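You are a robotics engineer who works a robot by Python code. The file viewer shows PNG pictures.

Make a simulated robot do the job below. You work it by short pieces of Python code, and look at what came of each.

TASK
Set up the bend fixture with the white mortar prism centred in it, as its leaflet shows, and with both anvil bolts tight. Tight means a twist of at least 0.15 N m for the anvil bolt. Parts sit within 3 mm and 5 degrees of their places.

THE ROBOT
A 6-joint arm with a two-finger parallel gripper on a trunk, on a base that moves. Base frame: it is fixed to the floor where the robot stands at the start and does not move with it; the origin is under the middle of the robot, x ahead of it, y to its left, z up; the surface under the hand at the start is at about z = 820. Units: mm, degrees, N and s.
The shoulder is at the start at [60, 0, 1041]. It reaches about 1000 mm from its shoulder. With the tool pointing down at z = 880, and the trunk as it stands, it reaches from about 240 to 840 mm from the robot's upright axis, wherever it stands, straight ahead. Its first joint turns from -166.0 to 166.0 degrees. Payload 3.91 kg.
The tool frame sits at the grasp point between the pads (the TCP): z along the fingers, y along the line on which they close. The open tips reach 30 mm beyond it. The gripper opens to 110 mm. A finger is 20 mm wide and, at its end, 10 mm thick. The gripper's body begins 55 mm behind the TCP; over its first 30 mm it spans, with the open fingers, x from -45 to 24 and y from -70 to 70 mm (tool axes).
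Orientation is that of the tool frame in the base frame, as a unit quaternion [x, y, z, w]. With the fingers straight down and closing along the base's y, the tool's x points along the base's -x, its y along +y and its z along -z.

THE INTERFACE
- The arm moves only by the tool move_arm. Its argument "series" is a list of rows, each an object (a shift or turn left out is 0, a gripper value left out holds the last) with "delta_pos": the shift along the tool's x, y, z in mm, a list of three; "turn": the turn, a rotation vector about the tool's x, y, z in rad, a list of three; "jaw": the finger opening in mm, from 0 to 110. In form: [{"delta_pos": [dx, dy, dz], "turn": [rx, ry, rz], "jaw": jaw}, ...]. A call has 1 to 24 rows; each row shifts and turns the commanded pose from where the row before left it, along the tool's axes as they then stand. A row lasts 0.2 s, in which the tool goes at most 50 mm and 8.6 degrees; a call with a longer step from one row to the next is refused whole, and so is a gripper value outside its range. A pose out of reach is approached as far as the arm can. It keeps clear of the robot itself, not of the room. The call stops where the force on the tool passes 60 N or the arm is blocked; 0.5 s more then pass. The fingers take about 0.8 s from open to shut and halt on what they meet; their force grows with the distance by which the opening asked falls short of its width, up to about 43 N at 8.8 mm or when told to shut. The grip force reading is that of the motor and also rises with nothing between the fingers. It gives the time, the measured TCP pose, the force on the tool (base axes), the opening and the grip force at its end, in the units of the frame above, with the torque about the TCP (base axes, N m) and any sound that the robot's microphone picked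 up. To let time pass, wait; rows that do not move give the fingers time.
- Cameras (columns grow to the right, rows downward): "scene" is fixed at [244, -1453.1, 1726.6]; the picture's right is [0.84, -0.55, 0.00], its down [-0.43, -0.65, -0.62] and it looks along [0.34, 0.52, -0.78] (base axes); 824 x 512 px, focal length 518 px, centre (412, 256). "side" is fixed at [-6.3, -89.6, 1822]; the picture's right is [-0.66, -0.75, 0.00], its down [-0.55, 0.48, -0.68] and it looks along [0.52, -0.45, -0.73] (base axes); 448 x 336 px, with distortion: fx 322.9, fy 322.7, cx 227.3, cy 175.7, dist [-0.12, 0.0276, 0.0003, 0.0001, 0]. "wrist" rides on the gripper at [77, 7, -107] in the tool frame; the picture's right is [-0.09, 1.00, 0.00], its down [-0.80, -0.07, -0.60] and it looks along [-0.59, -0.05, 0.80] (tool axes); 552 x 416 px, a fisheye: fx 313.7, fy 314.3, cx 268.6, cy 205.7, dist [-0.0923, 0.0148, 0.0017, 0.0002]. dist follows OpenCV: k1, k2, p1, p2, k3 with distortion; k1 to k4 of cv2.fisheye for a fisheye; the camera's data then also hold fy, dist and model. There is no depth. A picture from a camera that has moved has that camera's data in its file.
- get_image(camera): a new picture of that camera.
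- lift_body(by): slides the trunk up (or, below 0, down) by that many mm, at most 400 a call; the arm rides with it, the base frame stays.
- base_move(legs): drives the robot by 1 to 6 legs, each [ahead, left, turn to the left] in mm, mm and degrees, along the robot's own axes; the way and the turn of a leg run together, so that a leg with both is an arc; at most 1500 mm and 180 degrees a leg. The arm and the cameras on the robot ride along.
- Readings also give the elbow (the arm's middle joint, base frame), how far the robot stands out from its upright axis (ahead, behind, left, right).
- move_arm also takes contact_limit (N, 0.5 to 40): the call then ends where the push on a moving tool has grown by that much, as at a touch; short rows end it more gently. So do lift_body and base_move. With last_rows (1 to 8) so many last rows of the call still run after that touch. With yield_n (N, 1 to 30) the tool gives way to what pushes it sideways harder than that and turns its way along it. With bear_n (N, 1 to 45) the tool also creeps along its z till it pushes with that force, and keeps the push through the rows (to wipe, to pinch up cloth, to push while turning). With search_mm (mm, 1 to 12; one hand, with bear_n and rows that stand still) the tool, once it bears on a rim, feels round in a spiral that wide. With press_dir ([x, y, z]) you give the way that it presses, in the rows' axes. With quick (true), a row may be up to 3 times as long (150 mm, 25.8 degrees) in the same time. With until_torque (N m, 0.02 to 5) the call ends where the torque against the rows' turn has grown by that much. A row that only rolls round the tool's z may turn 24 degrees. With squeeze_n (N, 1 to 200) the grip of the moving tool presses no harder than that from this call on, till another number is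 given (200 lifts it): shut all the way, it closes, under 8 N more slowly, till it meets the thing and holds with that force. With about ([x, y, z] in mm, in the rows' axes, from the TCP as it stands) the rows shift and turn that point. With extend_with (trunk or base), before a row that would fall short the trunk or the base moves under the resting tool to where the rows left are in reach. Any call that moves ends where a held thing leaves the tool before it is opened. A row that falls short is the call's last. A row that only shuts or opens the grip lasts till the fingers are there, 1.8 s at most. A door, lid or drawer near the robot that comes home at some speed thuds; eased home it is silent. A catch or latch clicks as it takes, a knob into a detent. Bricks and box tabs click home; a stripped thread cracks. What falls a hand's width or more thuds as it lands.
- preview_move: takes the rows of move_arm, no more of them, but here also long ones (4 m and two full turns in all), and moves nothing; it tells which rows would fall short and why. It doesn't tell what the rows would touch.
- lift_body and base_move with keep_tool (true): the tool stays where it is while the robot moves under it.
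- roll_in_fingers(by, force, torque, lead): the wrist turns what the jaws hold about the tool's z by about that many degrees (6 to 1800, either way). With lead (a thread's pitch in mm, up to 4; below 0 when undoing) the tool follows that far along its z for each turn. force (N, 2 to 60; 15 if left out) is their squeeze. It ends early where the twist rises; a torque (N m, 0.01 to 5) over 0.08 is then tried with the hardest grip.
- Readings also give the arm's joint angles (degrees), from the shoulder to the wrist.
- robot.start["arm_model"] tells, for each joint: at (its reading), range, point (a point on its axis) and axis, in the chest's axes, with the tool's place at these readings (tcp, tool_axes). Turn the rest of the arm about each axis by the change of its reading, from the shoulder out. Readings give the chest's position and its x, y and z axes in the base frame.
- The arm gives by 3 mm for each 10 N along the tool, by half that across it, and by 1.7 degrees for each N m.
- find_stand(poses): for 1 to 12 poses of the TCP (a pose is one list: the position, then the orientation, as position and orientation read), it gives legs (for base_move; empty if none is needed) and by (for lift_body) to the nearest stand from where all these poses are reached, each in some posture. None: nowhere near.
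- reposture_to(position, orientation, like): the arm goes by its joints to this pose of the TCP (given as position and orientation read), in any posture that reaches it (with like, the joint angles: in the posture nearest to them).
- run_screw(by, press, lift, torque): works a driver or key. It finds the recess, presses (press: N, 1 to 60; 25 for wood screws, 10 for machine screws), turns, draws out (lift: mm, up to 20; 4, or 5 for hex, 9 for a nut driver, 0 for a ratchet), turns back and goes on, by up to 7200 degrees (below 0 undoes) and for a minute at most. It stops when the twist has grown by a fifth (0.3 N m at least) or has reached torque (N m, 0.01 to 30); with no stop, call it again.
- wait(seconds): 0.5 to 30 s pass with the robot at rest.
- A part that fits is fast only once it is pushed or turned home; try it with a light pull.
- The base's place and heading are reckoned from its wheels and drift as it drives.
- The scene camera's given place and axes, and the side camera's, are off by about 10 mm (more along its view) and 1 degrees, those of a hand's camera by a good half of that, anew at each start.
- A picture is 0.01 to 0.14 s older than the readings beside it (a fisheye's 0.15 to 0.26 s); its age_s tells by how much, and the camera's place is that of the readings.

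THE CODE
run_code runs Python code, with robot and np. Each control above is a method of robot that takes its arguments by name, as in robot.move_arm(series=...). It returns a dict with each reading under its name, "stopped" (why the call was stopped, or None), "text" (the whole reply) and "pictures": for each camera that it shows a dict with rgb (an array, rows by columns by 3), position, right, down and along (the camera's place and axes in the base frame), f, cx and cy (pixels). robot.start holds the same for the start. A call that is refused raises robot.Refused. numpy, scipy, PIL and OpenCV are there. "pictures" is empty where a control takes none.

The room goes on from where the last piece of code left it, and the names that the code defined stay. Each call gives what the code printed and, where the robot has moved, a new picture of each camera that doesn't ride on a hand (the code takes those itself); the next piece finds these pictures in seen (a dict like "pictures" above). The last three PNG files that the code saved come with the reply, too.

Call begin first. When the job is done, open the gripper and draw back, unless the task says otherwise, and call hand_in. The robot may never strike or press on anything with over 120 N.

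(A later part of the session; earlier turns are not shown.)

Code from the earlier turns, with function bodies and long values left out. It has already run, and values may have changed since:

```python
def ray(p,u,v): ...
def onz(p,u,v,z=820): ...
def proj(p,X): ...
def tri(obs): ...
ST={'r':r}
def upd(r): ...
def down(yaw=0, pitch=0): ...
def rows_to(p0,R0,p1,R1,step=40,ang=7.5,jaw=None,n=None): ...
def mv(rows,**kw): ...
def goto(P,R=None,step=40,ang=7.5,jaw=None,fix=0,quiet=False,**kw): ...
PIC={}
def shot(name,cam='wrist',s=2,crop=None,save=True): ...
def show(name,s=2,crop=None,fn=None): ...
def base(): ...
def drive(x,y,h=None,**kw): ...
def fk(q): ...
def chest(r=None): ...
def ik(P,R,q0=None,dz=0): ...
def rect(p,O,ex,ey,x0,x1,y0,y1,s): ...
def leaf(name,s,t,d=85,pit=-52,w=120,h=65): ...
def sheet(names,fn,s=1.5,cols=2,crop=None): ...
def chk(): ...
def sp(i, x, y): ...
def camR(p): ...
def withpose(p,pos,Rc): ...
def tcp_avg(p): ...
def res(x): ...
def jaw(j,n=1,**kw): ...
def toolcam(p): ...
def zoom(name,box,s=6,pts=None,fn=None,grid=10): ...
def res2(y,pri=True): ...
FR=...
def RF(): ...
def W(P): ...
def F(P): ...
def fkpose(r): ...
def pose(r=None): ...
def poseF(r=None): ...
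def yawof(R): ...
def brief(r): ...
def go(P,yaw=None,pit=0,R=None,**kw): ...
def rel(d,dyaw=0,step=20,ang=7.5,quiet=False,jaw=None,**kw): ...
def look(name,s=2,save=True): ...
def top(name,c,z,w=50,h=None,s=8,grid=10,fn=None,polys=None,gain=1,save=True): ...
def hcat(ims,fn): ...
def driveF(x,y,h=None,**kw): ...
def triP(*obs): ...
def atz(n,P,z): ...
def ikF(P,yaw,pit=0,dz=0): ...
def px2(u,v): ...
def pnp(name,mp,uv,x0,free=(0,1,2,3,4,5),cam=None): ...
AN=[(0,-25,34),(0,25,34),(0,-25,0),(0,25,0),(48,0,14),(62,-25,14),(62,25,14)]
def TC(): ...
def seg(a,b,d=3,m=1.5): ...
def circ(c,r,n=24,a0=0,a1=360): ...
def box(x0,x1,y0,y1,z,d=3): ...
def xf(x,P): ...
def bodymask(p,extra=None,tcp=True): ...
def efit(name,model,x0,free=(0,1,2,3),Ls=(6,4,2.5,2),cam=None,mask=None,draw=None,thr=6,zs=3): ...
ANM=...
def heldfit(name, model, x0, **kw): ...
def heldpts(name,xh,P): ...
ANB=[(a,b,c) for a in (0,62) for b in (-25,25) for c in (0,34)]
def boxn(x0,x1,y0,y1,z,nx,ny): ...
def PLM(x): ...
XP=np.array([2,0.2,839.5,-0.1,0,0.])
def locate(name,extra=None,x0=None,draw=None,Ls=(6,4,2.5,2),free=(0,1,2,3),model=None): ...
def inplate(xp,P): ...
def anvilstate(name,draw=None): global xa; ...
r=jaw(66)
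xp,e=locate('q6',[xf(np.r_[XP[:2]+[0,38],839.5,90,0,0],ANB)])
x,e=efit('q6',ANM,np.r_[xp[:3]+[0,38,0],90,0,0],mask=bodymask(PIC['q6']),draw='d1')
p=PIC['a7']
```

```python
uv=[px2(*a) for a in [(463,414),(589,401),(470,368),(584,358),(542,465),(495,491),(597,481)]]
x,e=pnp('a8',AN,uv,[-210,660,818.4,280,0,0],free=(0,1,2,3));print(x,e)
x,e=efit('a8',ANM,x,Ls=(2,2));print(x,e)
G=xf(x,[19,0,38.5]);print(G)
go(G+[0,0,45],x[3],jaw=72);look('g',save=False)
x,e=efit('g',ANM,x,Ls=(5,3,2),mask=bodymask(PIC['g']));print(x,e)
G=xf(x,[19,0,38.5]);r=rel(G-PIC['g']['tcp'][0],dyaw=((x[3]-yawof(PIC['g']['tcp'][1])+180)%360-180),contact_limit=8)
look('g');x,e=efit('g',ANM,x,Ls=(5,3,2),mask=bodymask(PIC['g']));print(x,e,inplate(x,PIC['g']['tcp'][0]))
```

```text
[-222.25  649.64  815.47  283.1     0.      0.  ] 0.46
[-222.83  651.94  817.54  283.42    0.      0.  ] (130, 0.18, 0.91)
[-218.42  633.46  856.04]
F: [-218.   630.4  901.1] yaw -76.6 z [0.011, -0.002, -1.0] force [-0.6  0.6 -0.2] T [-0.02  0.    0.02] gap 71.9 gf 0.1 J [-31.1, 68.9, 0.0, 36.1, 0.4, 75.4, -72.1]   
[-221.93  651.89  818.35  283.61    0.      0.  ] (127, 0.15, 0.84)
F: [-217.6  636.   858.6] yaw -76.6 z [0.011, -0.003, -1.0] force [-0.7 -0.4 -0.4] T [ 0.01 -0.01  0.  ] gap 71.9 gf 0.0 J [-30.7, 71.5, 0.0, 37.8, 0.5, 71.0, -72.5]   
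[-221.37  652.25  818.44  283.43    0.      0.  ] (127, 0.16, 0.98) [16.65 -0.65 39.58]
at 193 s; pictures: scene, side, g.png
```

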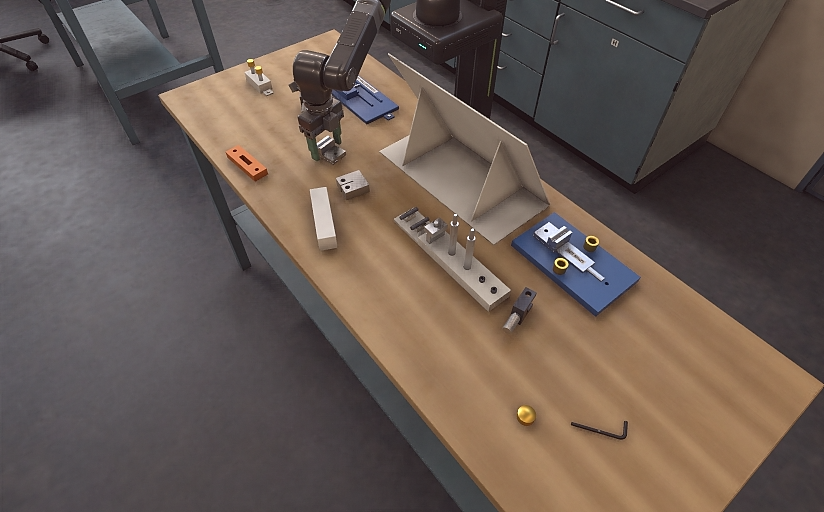

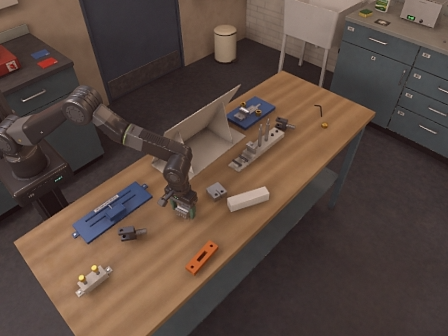

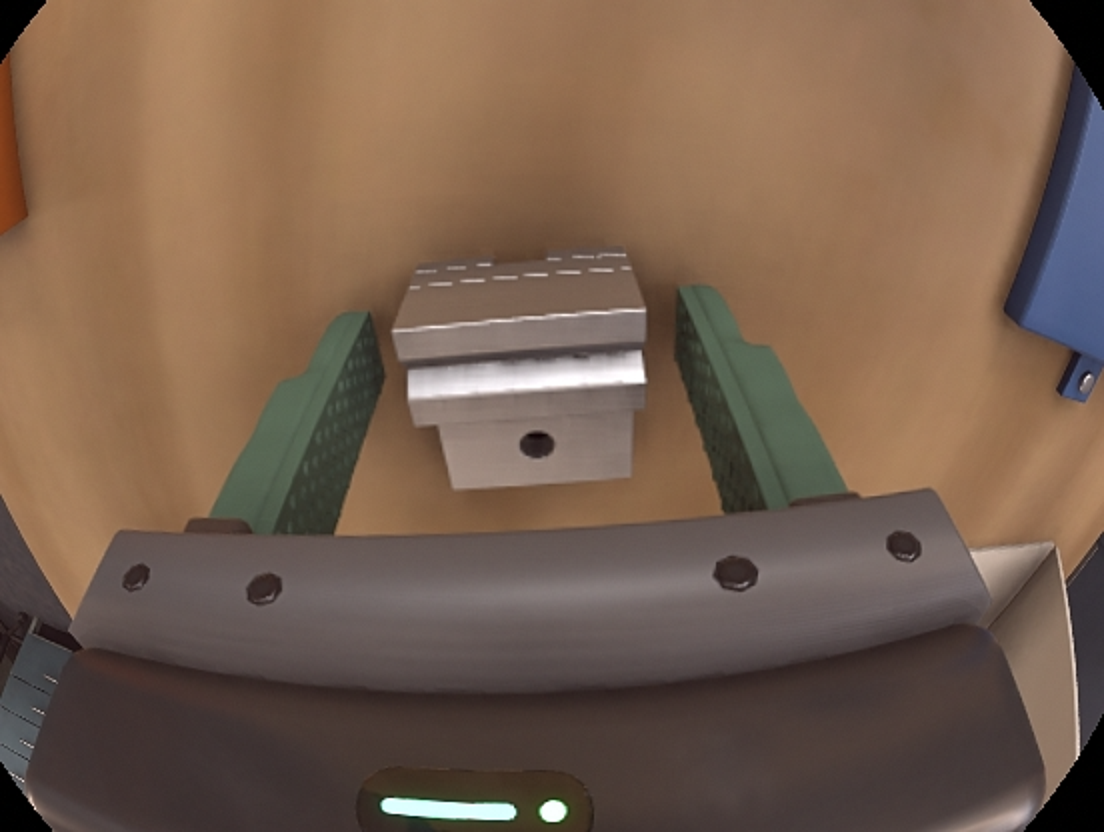

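```python
rel([0.6,-2,-1.5])
r=jaw(0);brief(r)
rel([0,10,50],step=10);look('g2',save=False);brief(ST['r'])
xa,e=heldfit('g2',ANM,[-18,0,-38,0,0,0],free=range(6));print(xa,e)
go([-170,780,1020],270);go([110,900,1180],270)
driveF(490,450);driveF(480,-40,180)
go([0,-60,1030],270);look('q7')
```

```text
F: [-216.5  632.5  856.2] yaw -76.6 z [0.011, -0.003, -1.0] force [ 1.   0.1 -0.5] T [-0.03 -0.03 -0.01] gap 71.9 gf 0.0 J [-31.0, 71.8, 0.0, 37.5, 0.5, 71.0, -72.3]   
F: [-216.9  633.7  856. ] yaw -76.6 z [0.008, -0.002, -1.0] force [ 1.3 -0.2  0.1] T [ 0.11  0.13 -0.04] gap 49.9 gf 42.3 J [-30.9, 71.8, 0.0, 37.6, 0.3, 70.9, -72.3]   ['mean force: [0.02, -0.05, 0.32]']
F: [-216.   642.2  906.4] yaw -76.6 z [0.011, 0.0, -1.0] force [ 0.4  0.3 -3.8] T [-0.02  0.    0.04] gap 49.9 gf 43.5 J [-30.4, 67.4, 0.0, 38.3, 0.3, 74.7, -72.8]   
F: [-215.7  641.9  905.3] yaw -76.6 z [0.011, 0.0, -1.0] force [ 0.4 -0.1 -5.5] T [-0.03  0.03  0.  ] gap 49.9 gf 43.6 J [-30.4, 67.5, 0.0, 38.3, 0.3, 74.6, -72.8]   ['mean force: [0.35, -0.17, -4.83]']
[-19.51  -0.43 -38.06   0.24  -0.14  -0.74] (133, 0.13, 0.98)
F: [-172.   778.1 1022.2] yaw -89.8 z [-0.003, -0.001, -1.0] force [ 0.7 -0.4 -4.9] T [ 0.03 -0.02  0.01] gap 49.9 gf 43.1 J [-21.7, 47.7, 0.0, 58.0, 0.0, 74.0, -68.2]   
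F: [ 109.4  899.7 1176.5] yaw -89.7 z [-0.004, -0.002, -1.0] force [ 0.1  0.1 -4.7] T [ 0.01  0.02 -0.01] gap 49.9 gf 43.4 J [-20.4, 1.9, 0.0, 95.8, 0.0, 82.1, -69.6]   
base [1233.1, -574.3, -167.6] [1233.1, -574.3, -167.6] None
baseF [489.72 449.42   0.  ] 180.25381491166928
base [1322.5, -1058.1, -167.7] [1322.5, -1058.1, -167.7] None
baseF [475.32 -42.36   0.  ] 180.1538149116693
F: [   0.3  -60.  1028.9] yaw -90.2 z [0.001, -0.002, -1.0] force [-0.3  0.3 -5.2] T [ 0.03  0.   -0.04] gap 49.9 gf 43.0 J [-11.4, 23.8, 0.0, 97.1, 0.2, 59.1, -78.6]
at 210 s; pictures: scene, side, q7.png
```

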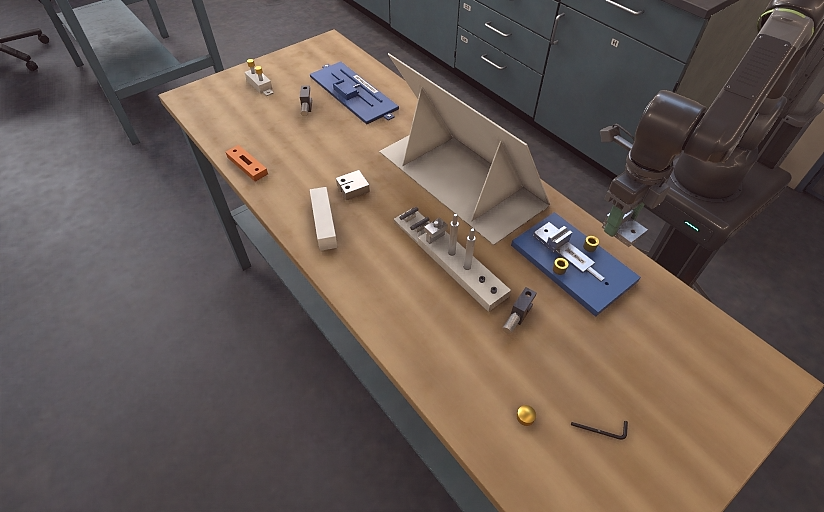

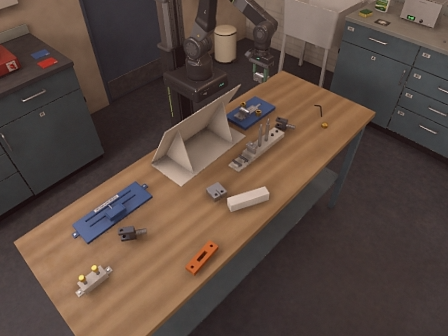

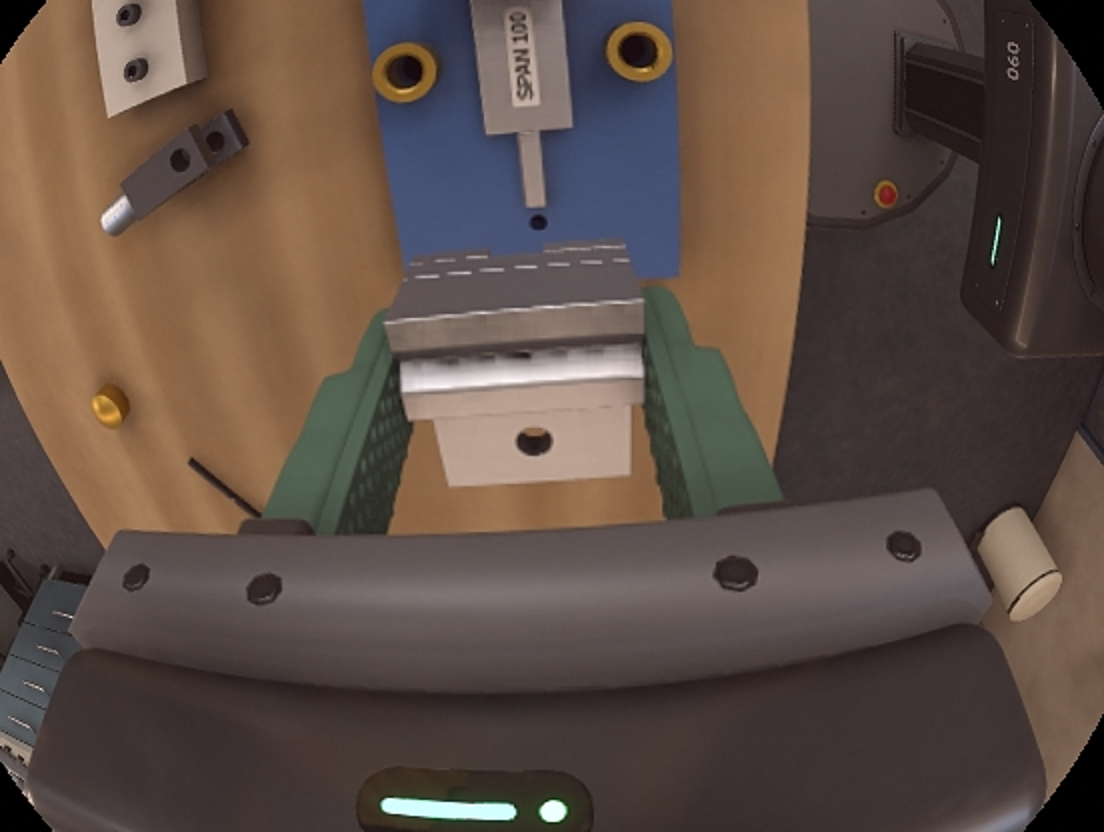

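```python
def reframe(xp):
    global XP
    FR['o']=W([xp[0],xp[1],0]);FR['a']+=xp[3];XP=np.array([0,0,xp[2],0,0,0.]);print('frame',FR)
x,e=pnp('q7',[(-50,0,22),(50,0,22),(0,-86,0),(70,-120,0)],[px2(405,73),px2(639,52),px2(538,222),px2(679,276)],XP,free=(0,1,3));print(x,e)
xp,e=locate('q7',[heldpts('q7',xa,ANB)],x0=x,Ls=(3,2.5,2));print(xp,e)
reframe(xp)
go([0,-60,930],270);look('q8',save=False);A,xp=anvilstate('q8')
go([0,-60,892],270,contact_limit=10);look('q8');A,xp=anvilstate('q8',draw='d2')
```

```text
[  0.08  -0.77 839.5    0.09   0.     0.  ] 0.38
[ -0.05  -0.58 840.06   0.05   0.     0.  ] (188, 0.11, 0.96)
frame {'o': array([  848.98, -1117.28,     0.  ]), 'a': np.float64(12.193436195817046)}
F: [  0.1 -58.9 928.6] yaw -90.1 z [0.0, -0.002, -1.0] force [ 0.5  0.2 -4.1] T [0.01 0.01 0.02] gap 49.9 gf 42.9 J [-11.4, 34.4, 0.0, 102.6, 0.2, 42.9, -78.7]   
held [-19.48  -0.31 -38.     0.11  -0.1   -0.48] (137, 0.19, 0.99) plate [ -0.04  -0.37 840.58   0.02   0.     0.  ] (149, 0.16, 0.91)
face [ -0.85 -39.15  49.78] hole [ -0.91 -87.15  49.97] ang -90.07 roll dz -0.39
F: [ -0.7 -61.5 892.3] yaw -89.6 z [0.001, -0.001, -1.0] force [ 0.7  0.5 -4. ] T [ 0.03 -0.04  0.  ] gap 49.9 gf 42.5 J [-11.7, 39.0, 0.0, 103.4, 0.2, 37.5, -78.9]   
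held [-19.55  -0.29 -37.88   0.1   -0.06  -0.47] (138, 0.15, 0.99) plate [  0.13  -0.63 840.27   0.06   0.     0.  ] (136, 0.19, 0.93)
face [ -1.56 -41.81  13.55] hole [ -1.21 -89.81  13.67] ang -89.59 roll dz -0.29
at 214 s; pictures: scene, side, q8.png, d2.png
```

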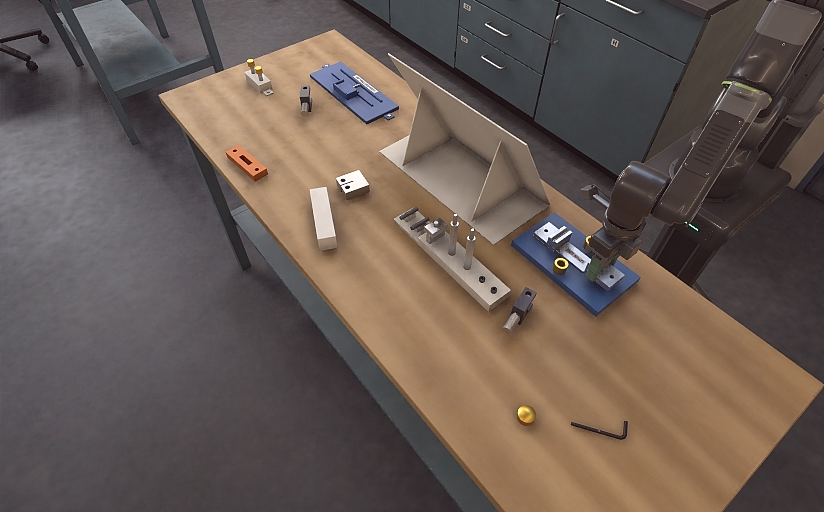

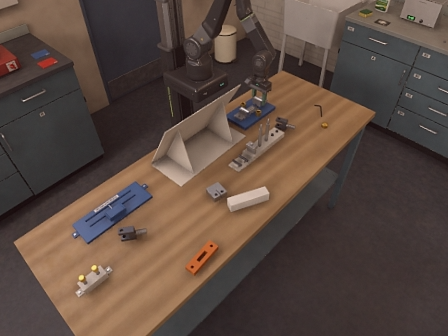

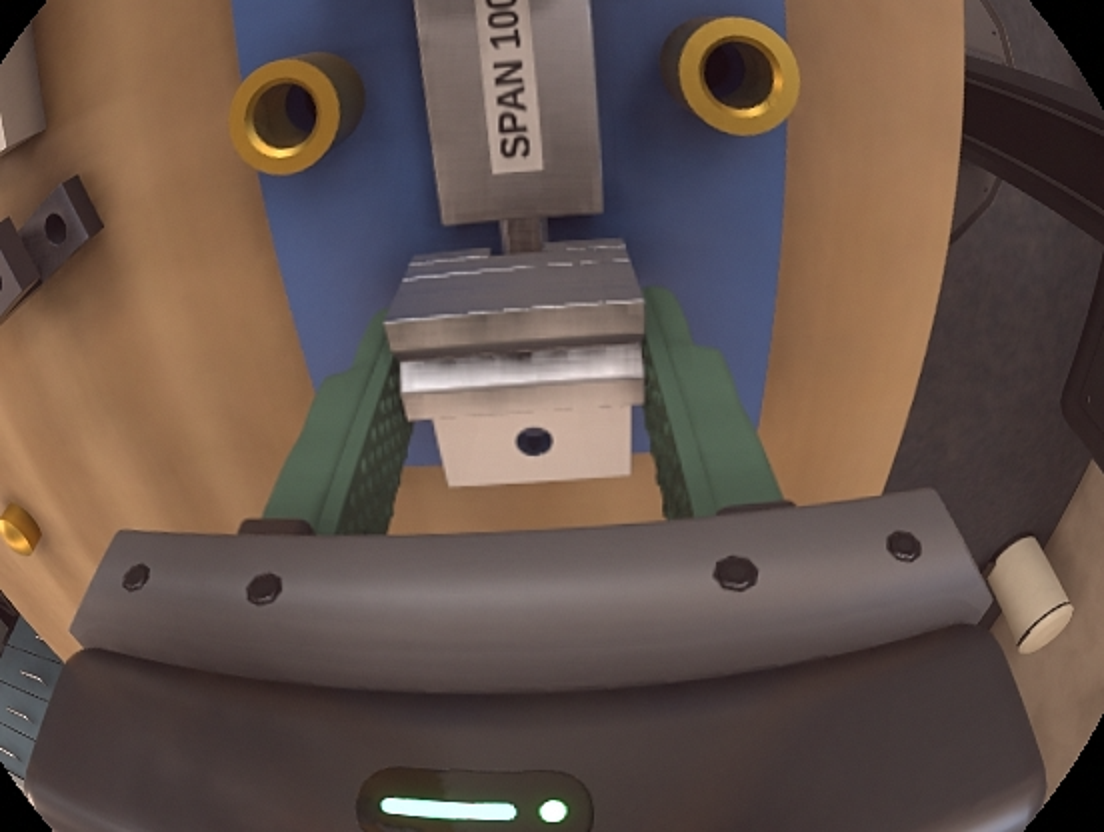

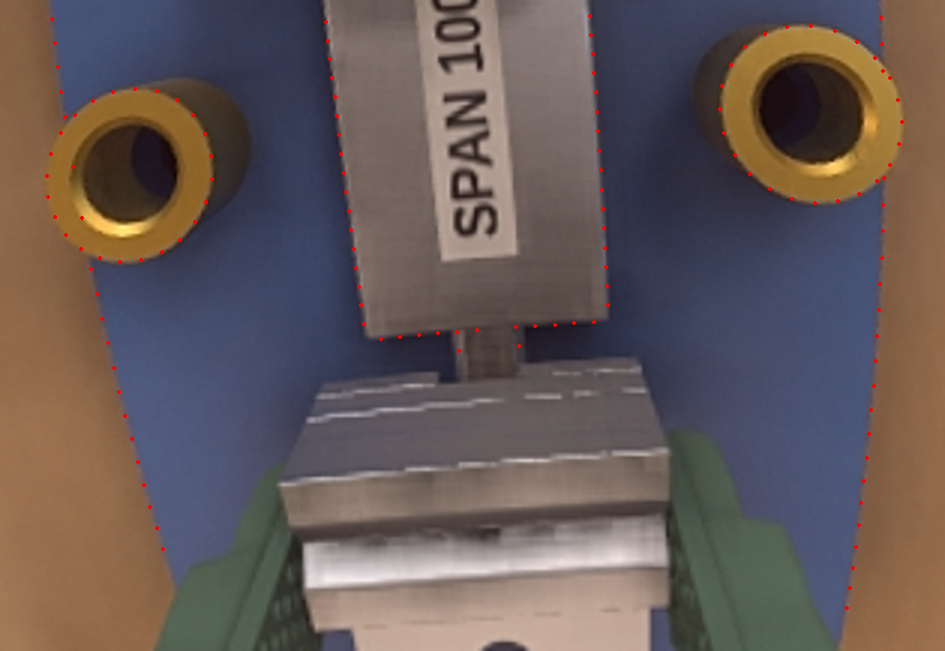

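```python
rel([1.5,2,-6],dyaw=-0.4);look('q4',save=False);A,xp=anvilstate('q4')
rel([-A[0,0],-39.7-A[0,1],0]);look('q4',save=False);A,xp=anvilstate('q4')
r=rel([0,0,-A[0,2]-2.5],step=1.5,contact_limit=7);look('q5',save=False);A,xp=anvilstate('q5');brief(ST['r'])
if abs(A[0,2])<1.5:
    r=rel([-A[1,0],-86-A[1,1],0],step=0.5,contact_limit=6);look('q5');A,xp=anvilstate('q5');brief(ST['r'])
```

```text
F: [  1.1 -60.6 885.8] yaw -90.1 z [0.003, -0.001, -1.0] force [-0.4 -0.1 -4.3] T [ 0.02 -0.01  0.01] gap 49.9 gf 42.8 J [-11.6, 39.8, 0.0, 103.8, 0.1, 36.6, -78.4]   
held [-19.57  -0.26 -37.88   0.09  -0.09  -0.4 ] (138, 0.14, 0.99) plate [ -0.18  -0.77 840.51   0.09   0.     0.  ] (138, 0.21, 0.92)
face [  0.18 -39.97   7.08] hole [  0.09 -87.97   7.22] ang -90.11 roll dz -0.24
F: [  1.3 -60.3 886.3] yaw -90.1 z [0.002, -0.001, -1.0] force [-0.8 -0.9 -4. ] T [0.03 0.01 0.01] gap 49.9 gf 43.0 J [-11.6, 39.6, 0.0, 103.9, 0.1, 36.6, -78.4]   
held [-19.57  -0.27 -37.88   0.08  -0.1   -0.42] (138, 0.13, 0.99) plate [ -0.28  -0.58 839.82   0.09   0.     0.  ] (137, 0.22, 0.94)
face [  0.49 -39.33   8.01] hole [  0.39 -87.33   8.13] ang -90.11 roll dz -0.27
F: [  0.9 -59.4 877.6] yaw -90.1 z [0.002, -0.002, -1.0] force [ 0.1 -0.  -4.7] T [ 0.06 -0.02 -0.02] gap 49.9 gf 43.3 J [-11.5, 40.9, 0.0, 103.9, 0.2, 35.3, -78.6]   
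held [-19.56  -0.29 -37.88   0.08  -0.17  -0.52] (137, 0.14, 0.99) plate [  0.42  -0.74 839.76   0.05   0.     0.  ] (126, 0.22, 0.97)
face [  0.23 -39.67  -1.08] hole [  0.13 -87.67  -0.87] ang -90.11 roll dz -0.33
F: [  0.9 -59.5 877.6] yaw -90.1 z [0.002, -0.002, -1.0] force [-0.7  0.6 -3.8] T [-0.04  0.03  0.  ] gap 49.9 gf 42.9 J [-11.5, 40.9, 0.0, 103.9, 0.2, 35.3, -78.5]   ['mean force: [0.08, 0.23, -4.68]']
F: [  0.9 -59.3 877.6] yaw -90.1 z [0.002, -0.002, -1.0] force [-0.3 -0.3 -4.3] T [-0.   -0.01  0.01] gap 49.9 gf 43.3 J [-11.5, 40.9, 0.0, 103.9, 0.2, 35.3, -78.6] STOP: stopped in row 2: the force on the tool changed by as much as was asked; the commanded pose now lies on the row's line, as far along as the tool got ["stopped in row 2: the force on the tool changed by as much as was asked; the commanded pose now lies on the row's line, as far along as the tool got"]
held [-19.46  -0.27 -38.01   0.06  -0.22  -0.48] (137, 0.15, 0.98) plate [  0.34  -0.79 839.79   0.11   0.     0.  ] (127, 0.2, 0.96)
face [  0.24 -39.51  -1.24] hole [  0.15 -87.51  -0.98] ang -90.11 roll dz -0.29
F: [  0.9 -59.3 877.6] yaw -90.0 z [0.002, -0.002, -1.0] force [-2.3 -0.8 -1.4] T [0.09 0.02 0.04] gap 49.9 gf 43.0 J [-11.5, 40.9, 0.0, 103.9, 0.2, 35.3, -78.7]   ['mean force: [-0.86, -0.02, -2.78]']
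at 221 s; pictures: scene, side, q5.png
```

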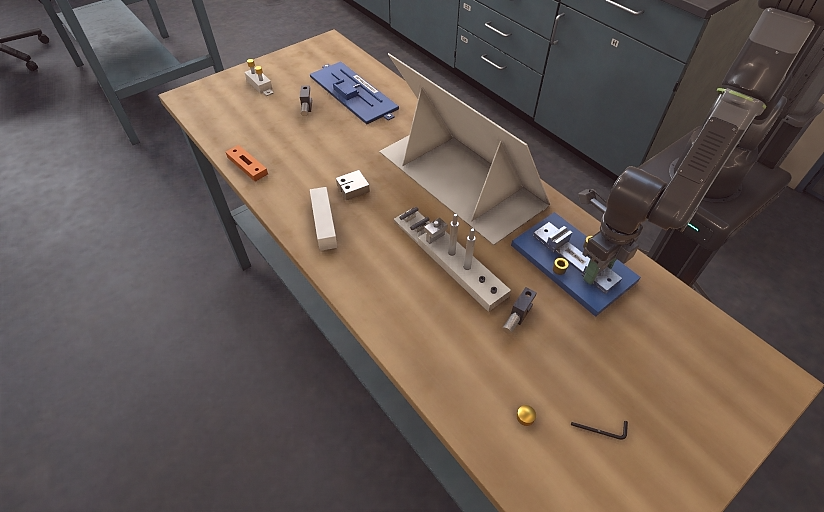

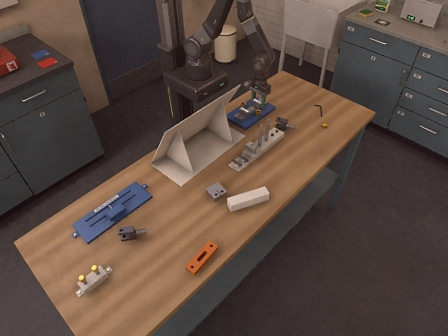

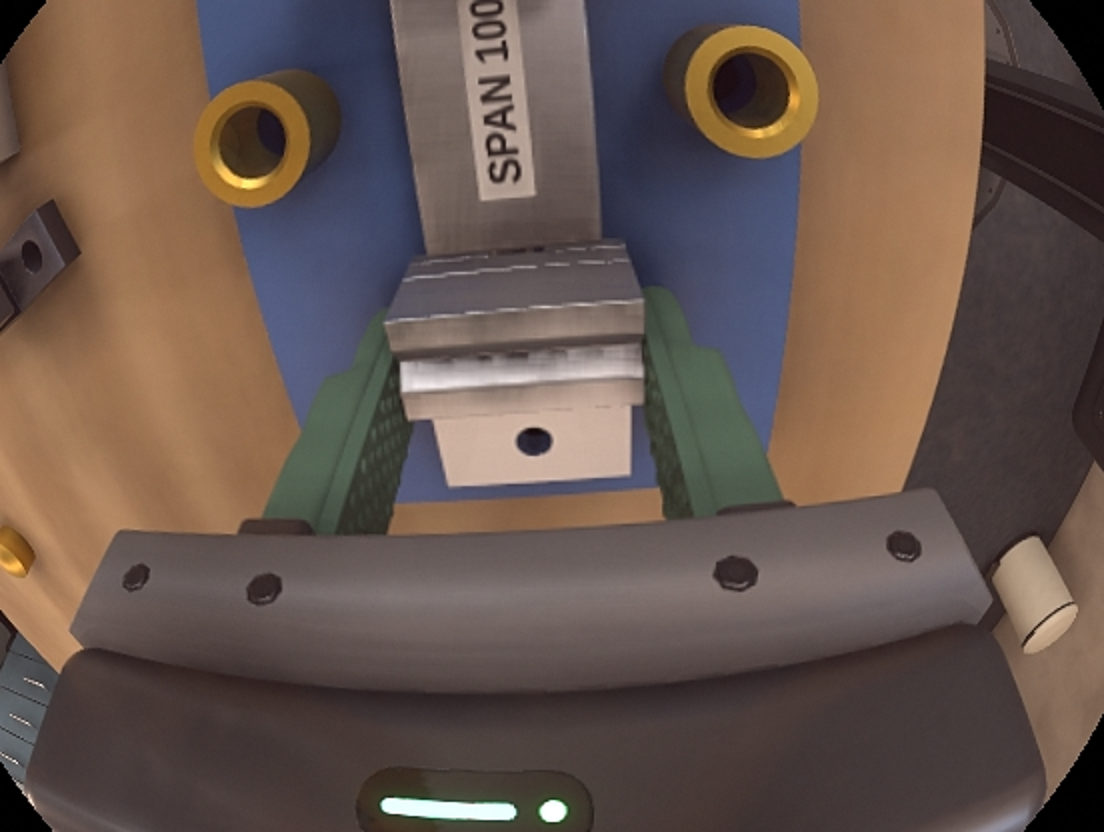

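```python
r=rel([0,1.6,0.2],step=0.5,contact_limit=14);look('q5',save=False);A,xp=anvilstate('q5');brief(ST['r'])
if A[1,1]<-86.4:
    r=rel([0,-86-A[1,1],0],step=0.5,contact_limit=14);look('q5',save=False);A,xp=anvilstate('q5');brief(ST['r'])
r=jaw(66);rel([0,0,60])
def anvilcheck(name,sg,draw=None):
    xp,e=locate(name,[xf(np.r_[XP[:2]+[0,38*s],839.5,90*s,0,0],ANB) for s in (1,-1)]);print(xp,e)
    x,e=efit(name,ANM,np.r_[xp[:3]+[0,38*sg,0],90*sg,0,0],mask=bodymask(PIC[name]),draw=draw,Ls=(3,2,2));print(inplate(xp,x[:3]),x[3]-xp[3],e)
look('q6',save=False);anvilcheck('q6',-1)
go([0,-140,900],270,20,jaw=90);go([0,-160,900],270,15);look('q9')
```

```text
F: [  1.1 -59.1 877.5] yaw -90.0 z [0.004, -0.003, -1.0] force [-2.1 -4.1 -4.2] T [-0.06  0.05  0.06] gap 49.9 gf 43.1 J [-11.3, 40.8, 0.0, 104.0, 0.4, 35.3, -79.1]   
held [-19.53  -0.24 -37.93   0.03  -0.2   -0.41] (125, 0.12, 0.98) plate [  0.2   -1.01 840.35   0.06   0.     0.  ] (126, 0.21, 0.96)
face [  0.26 -38.17  -1.14] hole [  0.21 -86.17  -0.83] ang -90.07 roll dz -0.23
F: [  0.9 -58.8 877.5] yaw -90.0 z [0.003, -0.003, -1.0] force [-1.7 -3.1 -3.9] T [-0.04  0.01  0.05] gap 49.9 gf 42.5 J [-11.2, 40.8, 0.0, 104.0, 0.4, 35.2, -79.1]   ['mean force: [-1.2, -4.33, -4.08]']
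F: [  1.6 -59.3 940.2] yaw -89.9 z [-0.005, 0.002, -1.0] force [-0.9  0.3  0.4] T [0.02 0.01 0.02] gap 65.9 gf 0.0 J [-11.6, 32.8, 0.0, 102.6, -0.3, 44.3, -78.2]   
[ -0.14  -0.5  840.43   0.11   0.     0.  ] (130, 0.13, 0.98)
[  0.32 -38.03  -1.09] -90.06273578740172 (136, 0.16, 0.88)
F: [   2.7 -138.9  898.5] yaw -90.2 z [0.007, 0.345, -0.939] force [-0.7  1.6  0.7] T [ 0.03 -0.02 -0.01] gap 89.5 gf 0.0 J [-29.8, 42.6, 0.0, 101.8, -23.2, 48.7, -42.7]   
F: [  -1.  -160.   898.4] yaw -90.2 z [0.002, 0.259, -0.966] force [-0.1 -0.5 -0.1] T [ 0.03 -0.02  0.02] gap 89.5 gf 0.0 J [-30.3, 42.0, 0.0, 100.2, -17.8, 46.9, -46.4]
at 227 s; pictures: scene, side, q9.png
```

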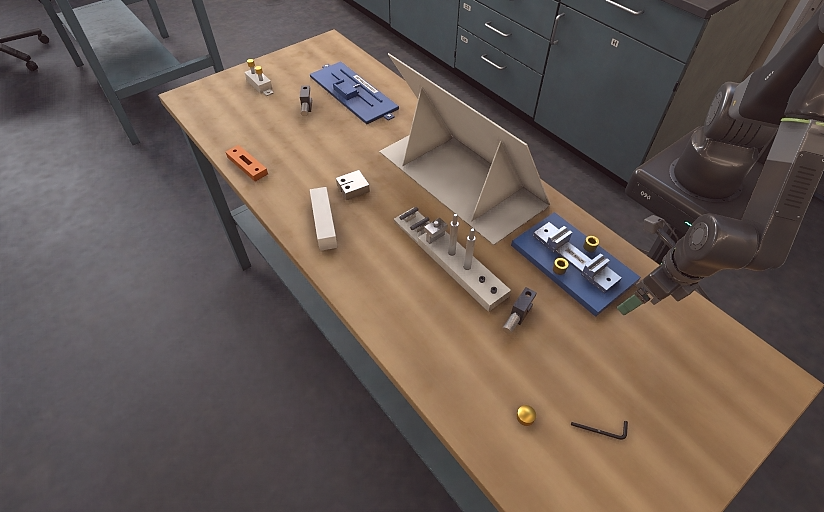

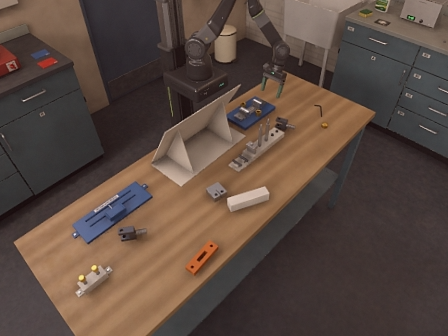

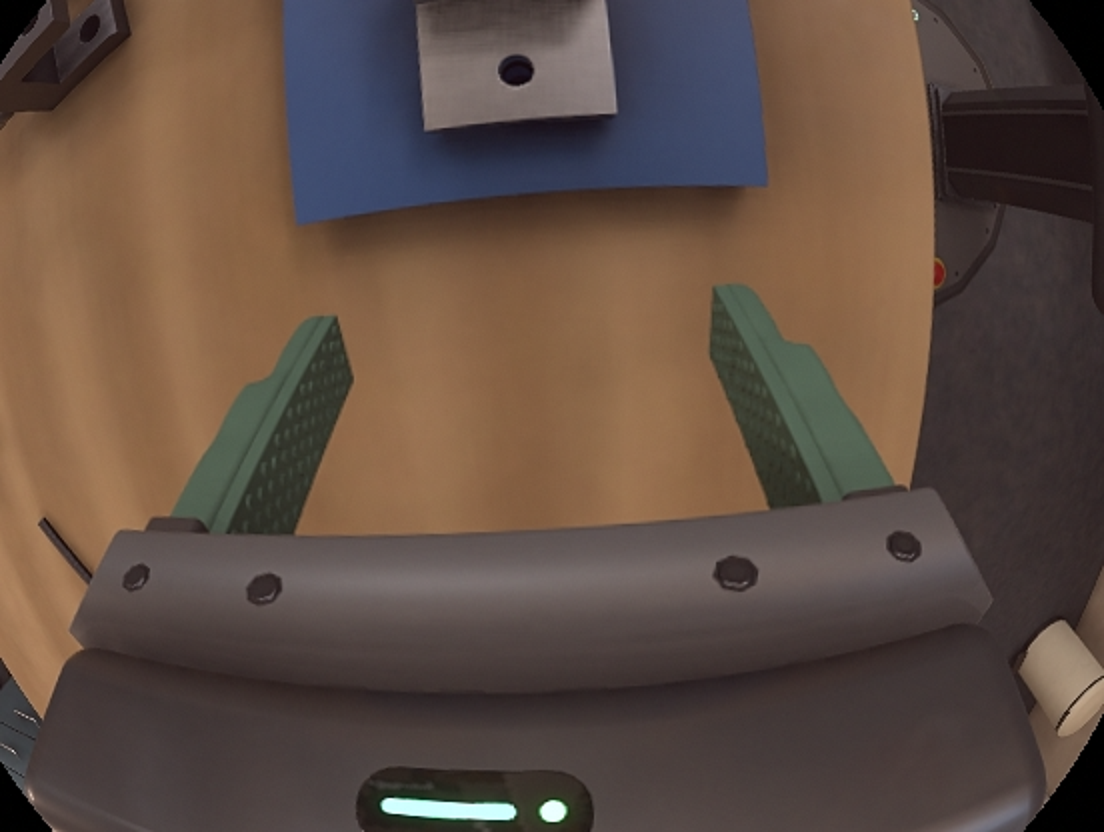

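```python
go([-20,-130,1000],230);go([-190,-60,1030],180)
go([-190,40,1040],180);look('r1')
go([-225,-10,960],90);look('r2')
```

```text
F: [ -19.6 -127.  1000.1] yaw -130.0 z [-0.001, -0.003, -1.0] force [-0.5 -0.5  0.1] T [ 0.01 -0.02 -0.01] gap 89.5 gf 0.0 J [-19.6, 29.4, 0.0, 94.2, 0.2, 56.3, -30.6]   
F: [-191.   -61.4 1029. ] yaw -180.0 z [-0.002, 0.002, -1.0] force [-0.2 -0.5  0.4] T [ 0.05 -0.   -0.02] gap 89.5 gf 0.0 J [-8.2, 45.5, 0.0, 61.0, -0.1, 73.4, 8.2]   
F: [-188.3   38.5 1040.6] yaw -179.9 z [-0.001, 0.001, -1.0] force [-0.2  0.2  1. ] T [0.   0.02 0.04] gap 89.5 gf 0.0 J [1.3, 45.1, 0.0, 59.6, 0.0, 75.1, -1.4]   
F: [-227.5   -9.   961. ] yaw 89.9 z [0.004, 0.003, -1.0] force [0.3 0.3 0.6] T [0.03 0.01 0.04] gap 89.5 gf 0.0 J [-3.1, 54.4, 0.0, 55.9, -0.2, 69.9, 93.2]
at 236 s; pictures: scene, side, r1.png, r2.png
```

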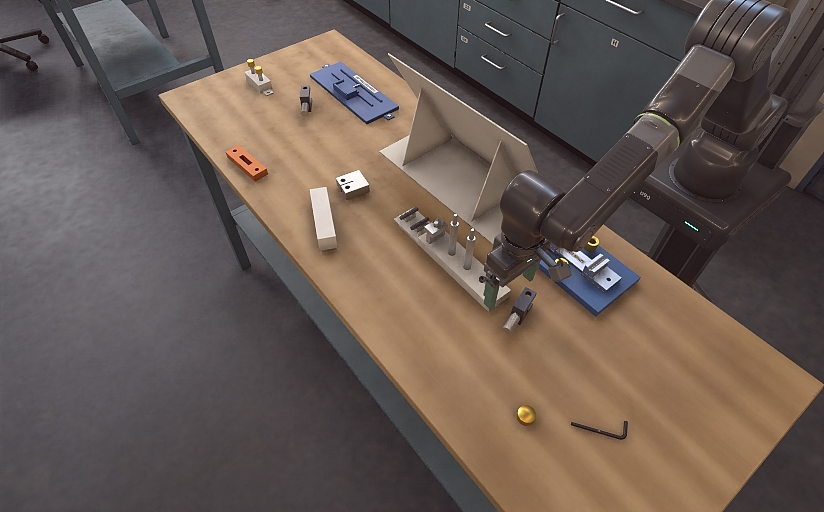

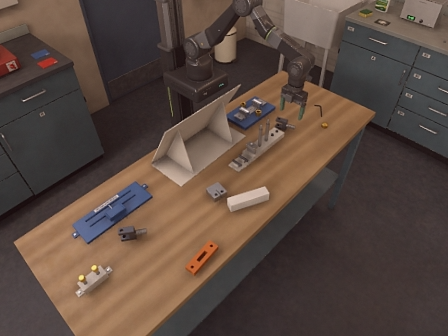

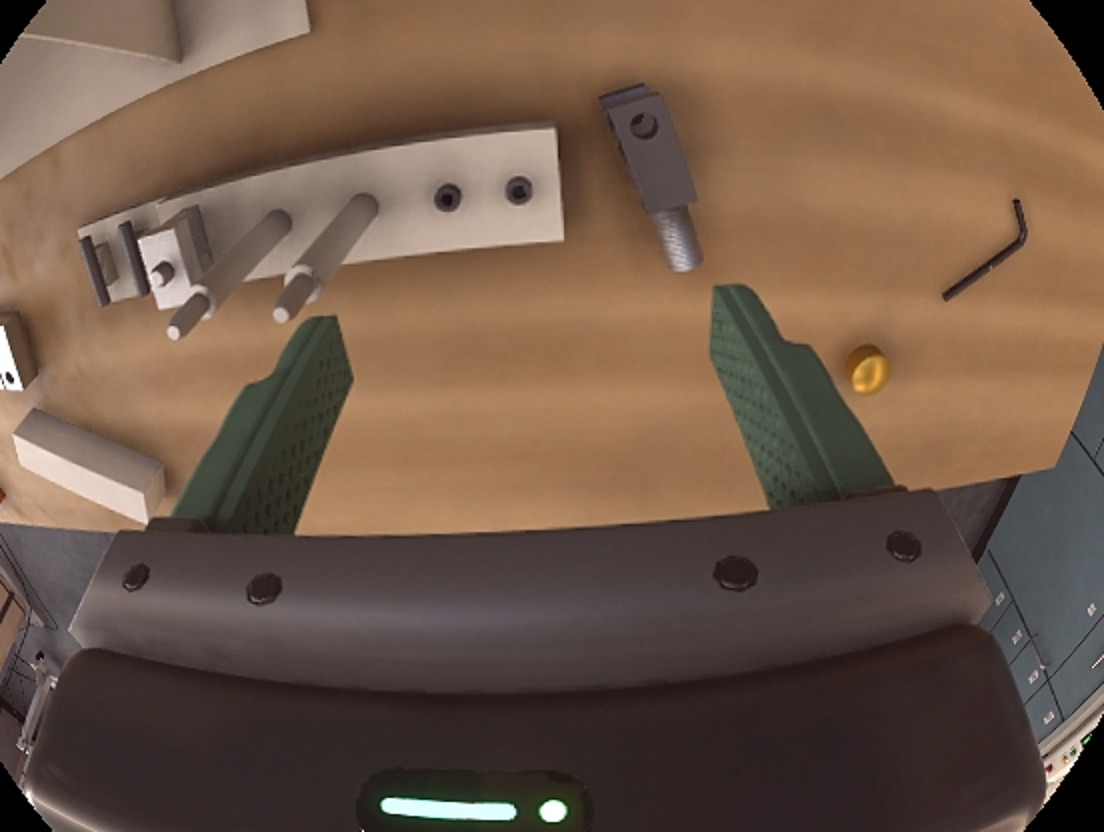

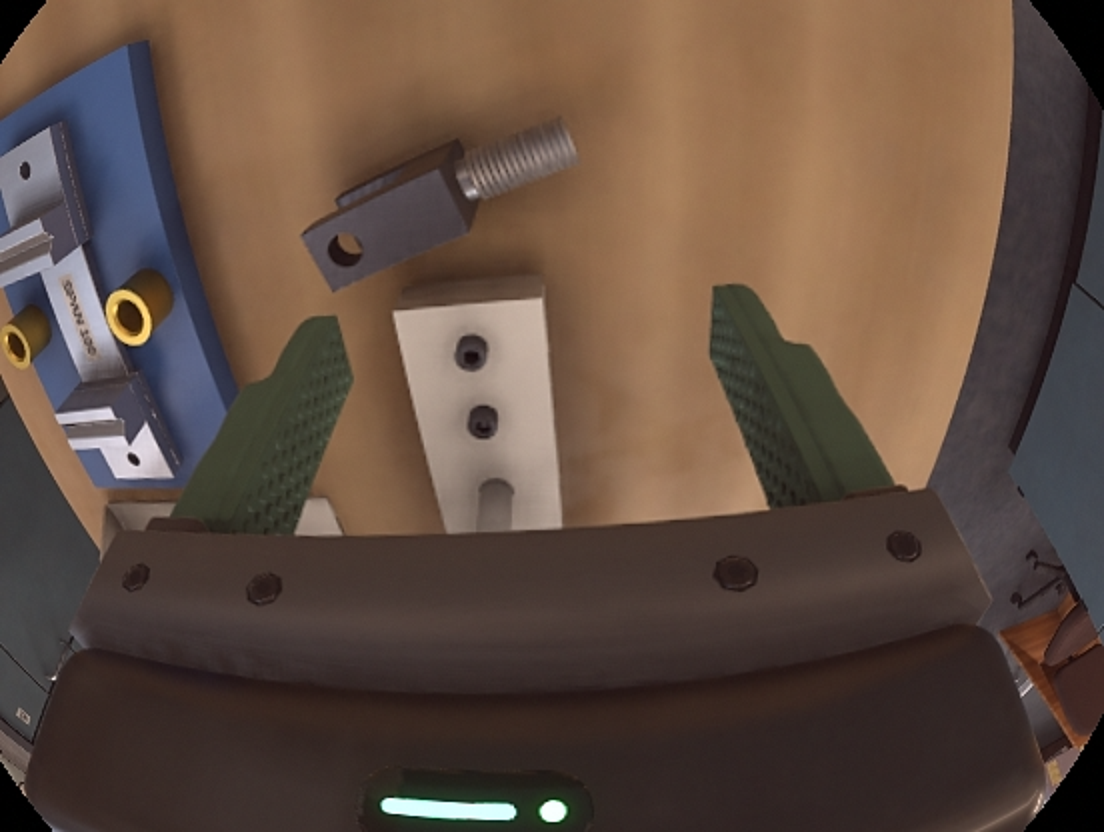

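```python
def tri2(*obs):
    return triP(*[(n,PIC[n]['position']+100*ray(PIC[n],*px2(u,v))) for n,u,v in obs])
print('bolt1',tri2(('r1',519,192),('r2',471,357)),'bolt2',tri2(('r1',447,199),('r2',483,426)))
print('rack corners',tri2(('r1',555,127),('r2',393,311)),tri2(('r1',564,241),('r2',545,297)))
# columns: q6 was overwritten, use q3 (frame nearly the same) and a4
print('col1 tip',tri2(('r1',281,316),('a4',27,294)),tri2(('r1',281,316),('q3',1068,716)),tri2(('a4',27,294),('q3',1068,716)))
print('col base',tri2(('r1',362,208),('r2',496,493)))
hcat([top('r1',(-208,60),852,40,70,s=7,save=False),top('r2',(-208,60),852,40,70,s=7,save=False)],'t')
```

```text
bolt1 (array([-198.98,   45.45,  849.47]), np.float64(0.09)) bolt2 (array([-199.07,   80.75,  848.67]), np.float64(0.13))
rack corners (array([-168.62,   25.68,  841.45]), np.float64(0.1)) (array([-230.01,   25.66,  840.55]), np.float64(0.17))
col1 tip (array([-198.04,  123.39,  964.48]), np.float64(0.41)) (array([-186.84,  138.92,  962.2 ]), np.float64(18.92)) (array([-197.16,  160.55,  950.8 ]), np.float64(14.21))
col base (array([-198.89,  126.19,  843.11]), np.float64(0.08))
at 236 s; pictures: t.png
```

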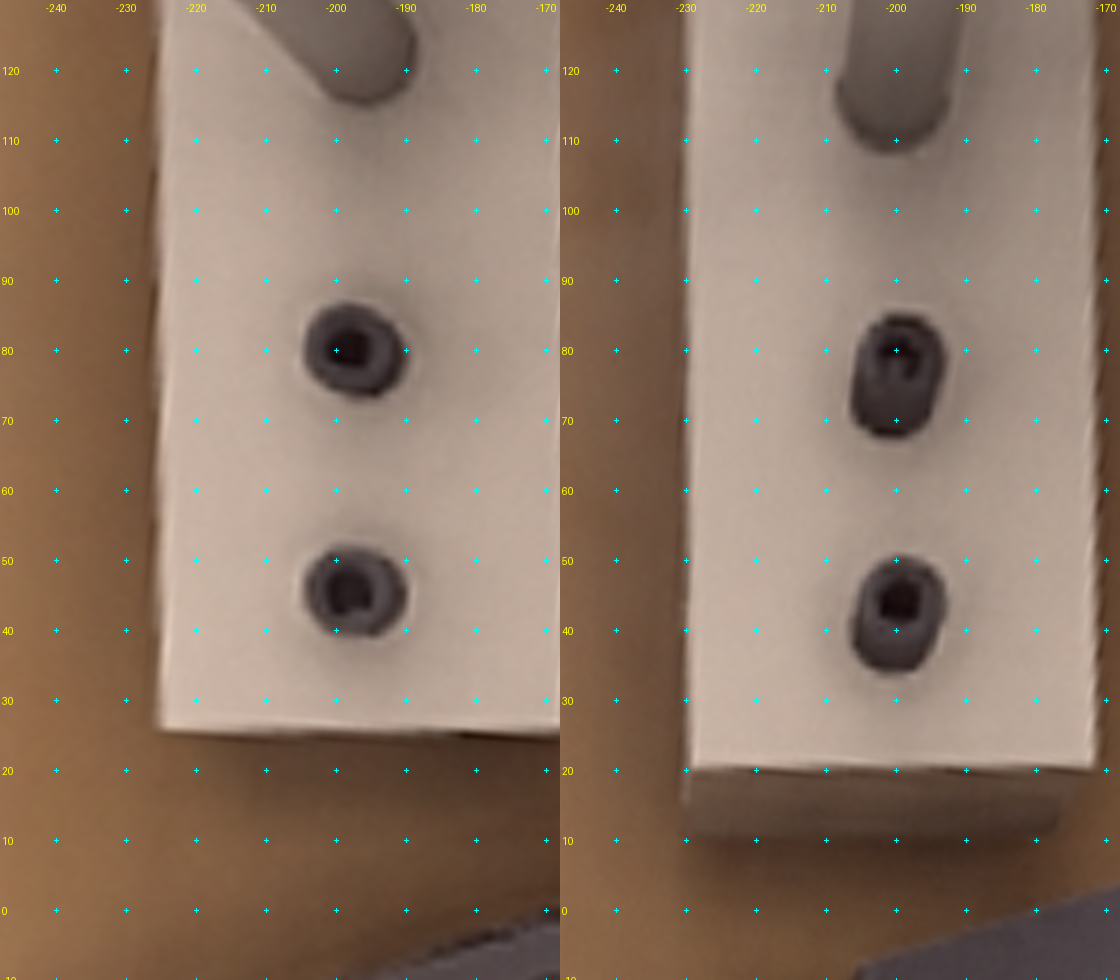

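```python
def circfit(name,c,r,Ls=(5,3,2),mask=None,free=(0,1),a0=0,a1=360,n=32,draw=None):
    x,e=efit(name,circ((0,0,0),r,n,a0,a1),np.r_[c,0,0,0],free=free,Ls=Ls,mask=mask,draw=draw,zs=8);return x[:3],e
go([-199,45.4,900],90,jaw=26);look('b1',save=False)
print(PIC['b1']['tcp'][0])
def ring(c,r,n=40):return [(c[0]+r*np.cos(a),c[1]+r*np.sin(a),c[2]) for a in np.linspace(0,2*np.pi,n)]
top('b1',(-199,45),849,30,s=12,grid=5,polys=[ring((-199,45.4,849),6.5),ring((-199,45.4,841),6.5)])
```

```text
F: [-198.    45.8  899.1] yaw 90.0 z [-0.003, 0.001, -1.0] force [-0.2  1.2 -0.4] T [ 0.   -0.04  0.  ] gap 26.4 gf 0.0 J [1.9, 56.1, 0.0, 64.1, -0.1, 59.6, 88.1]   
[-198.26   45.5   899.41]
at 238 s; pictures: scene, side, b1_t.png
```

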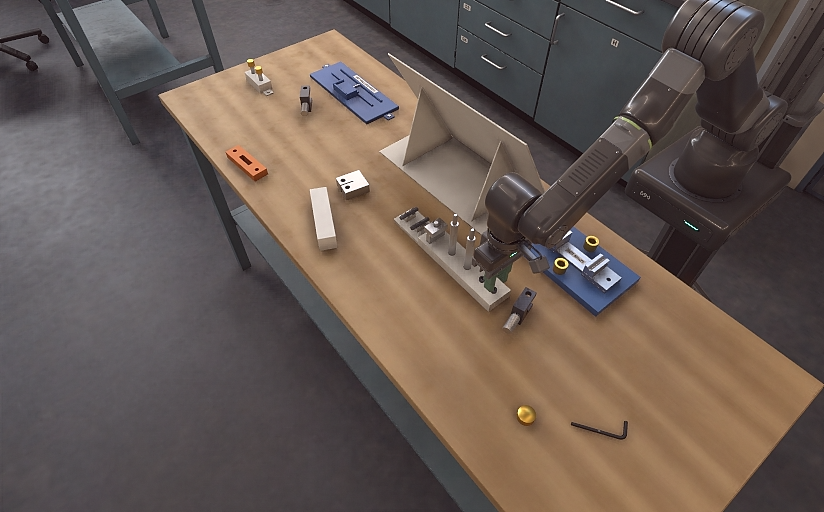

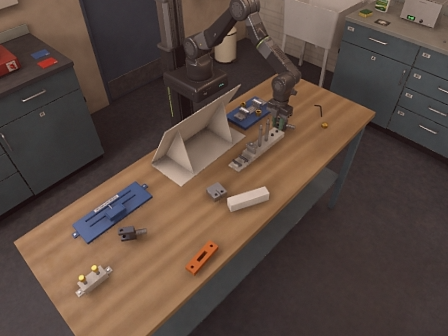

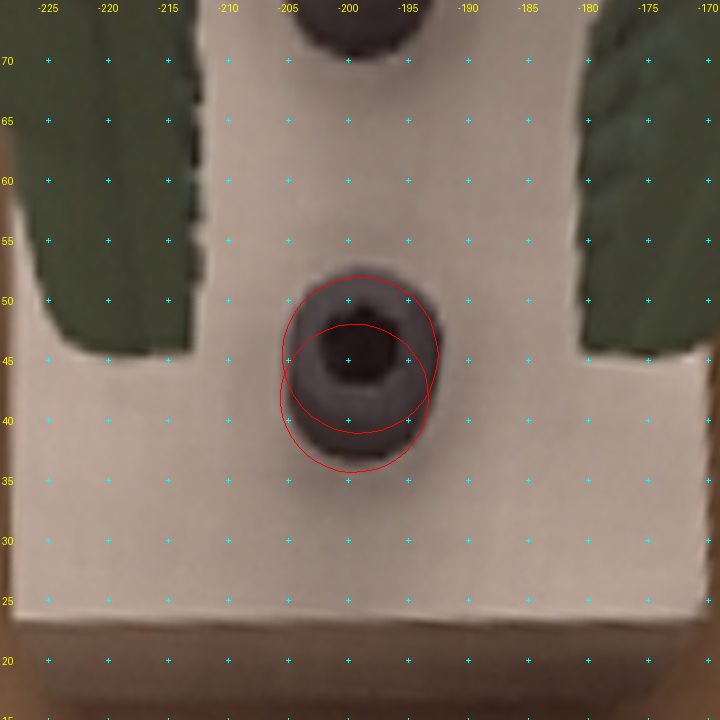

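```python
rel([-0.5,0.3,-22]);
r=rel([0,0,-10],step=1,contact_limit=5)
look('b1',save=False);print(PIC['b1']['tcp'][0]);brief(ST['r'])
Pt=PIC['b1']['tcp'][0];z=Pt[2]-30
top('b1',(-199,45),z+8,30,s=12,grid=5,polys=[ring((Pt[0],Pt[1],z+8),6.5),ring((Pt[0],Pt[1],z),6.5)])
```

```text
F: [-199.2   46.1  877.3] yaw 90.0 z [-0.002, 0.002, -1.0] force [ 0.1  0.1 -0.2] T [0.02 0.04 0.  ] gap 26.4 gf 0.0 J [1.9, 58.0, 0.0, 64.3, -0.2, 57.5, 88.1]   
F: [-199.3   45.6  874. ] yaw 90.0 z [-0.002, 0.001, -1.0] force [-1.1  0.9  0.7] T [-0.03  0.02 -0.03] gap 26.4 gf 0.1 J [1.9, 58.3, 0.0, 64.3, -0.1, 57.2, 88.1] STOP: stopped in row 8: the force on the tool changed by as much as was asked; the commanded pose now lies on the row's line, as far along as the tool got ["stopped in row 8: the force on the tool changed by as much as was asked; the commanded pose now lies on the row's line, as far along as the tool got"]
[-199.67   45.26  873.82]
F: [-199.4   45.7  874.1] yaw 90.0 z [-0.003, 0.002, -1.0] force [-0.7  0.8 -0.1] T [ 0.03 -0.03  0.01] gap 26.4 gf 0.0 J [1.9, 58.3, 0.0, 64.3, -0.2, 57.2, 88.1]   ['mean force: [-0.2, 0.18, 0.11]']
at 241 s; pictures: scene, side, b1_t.png
```

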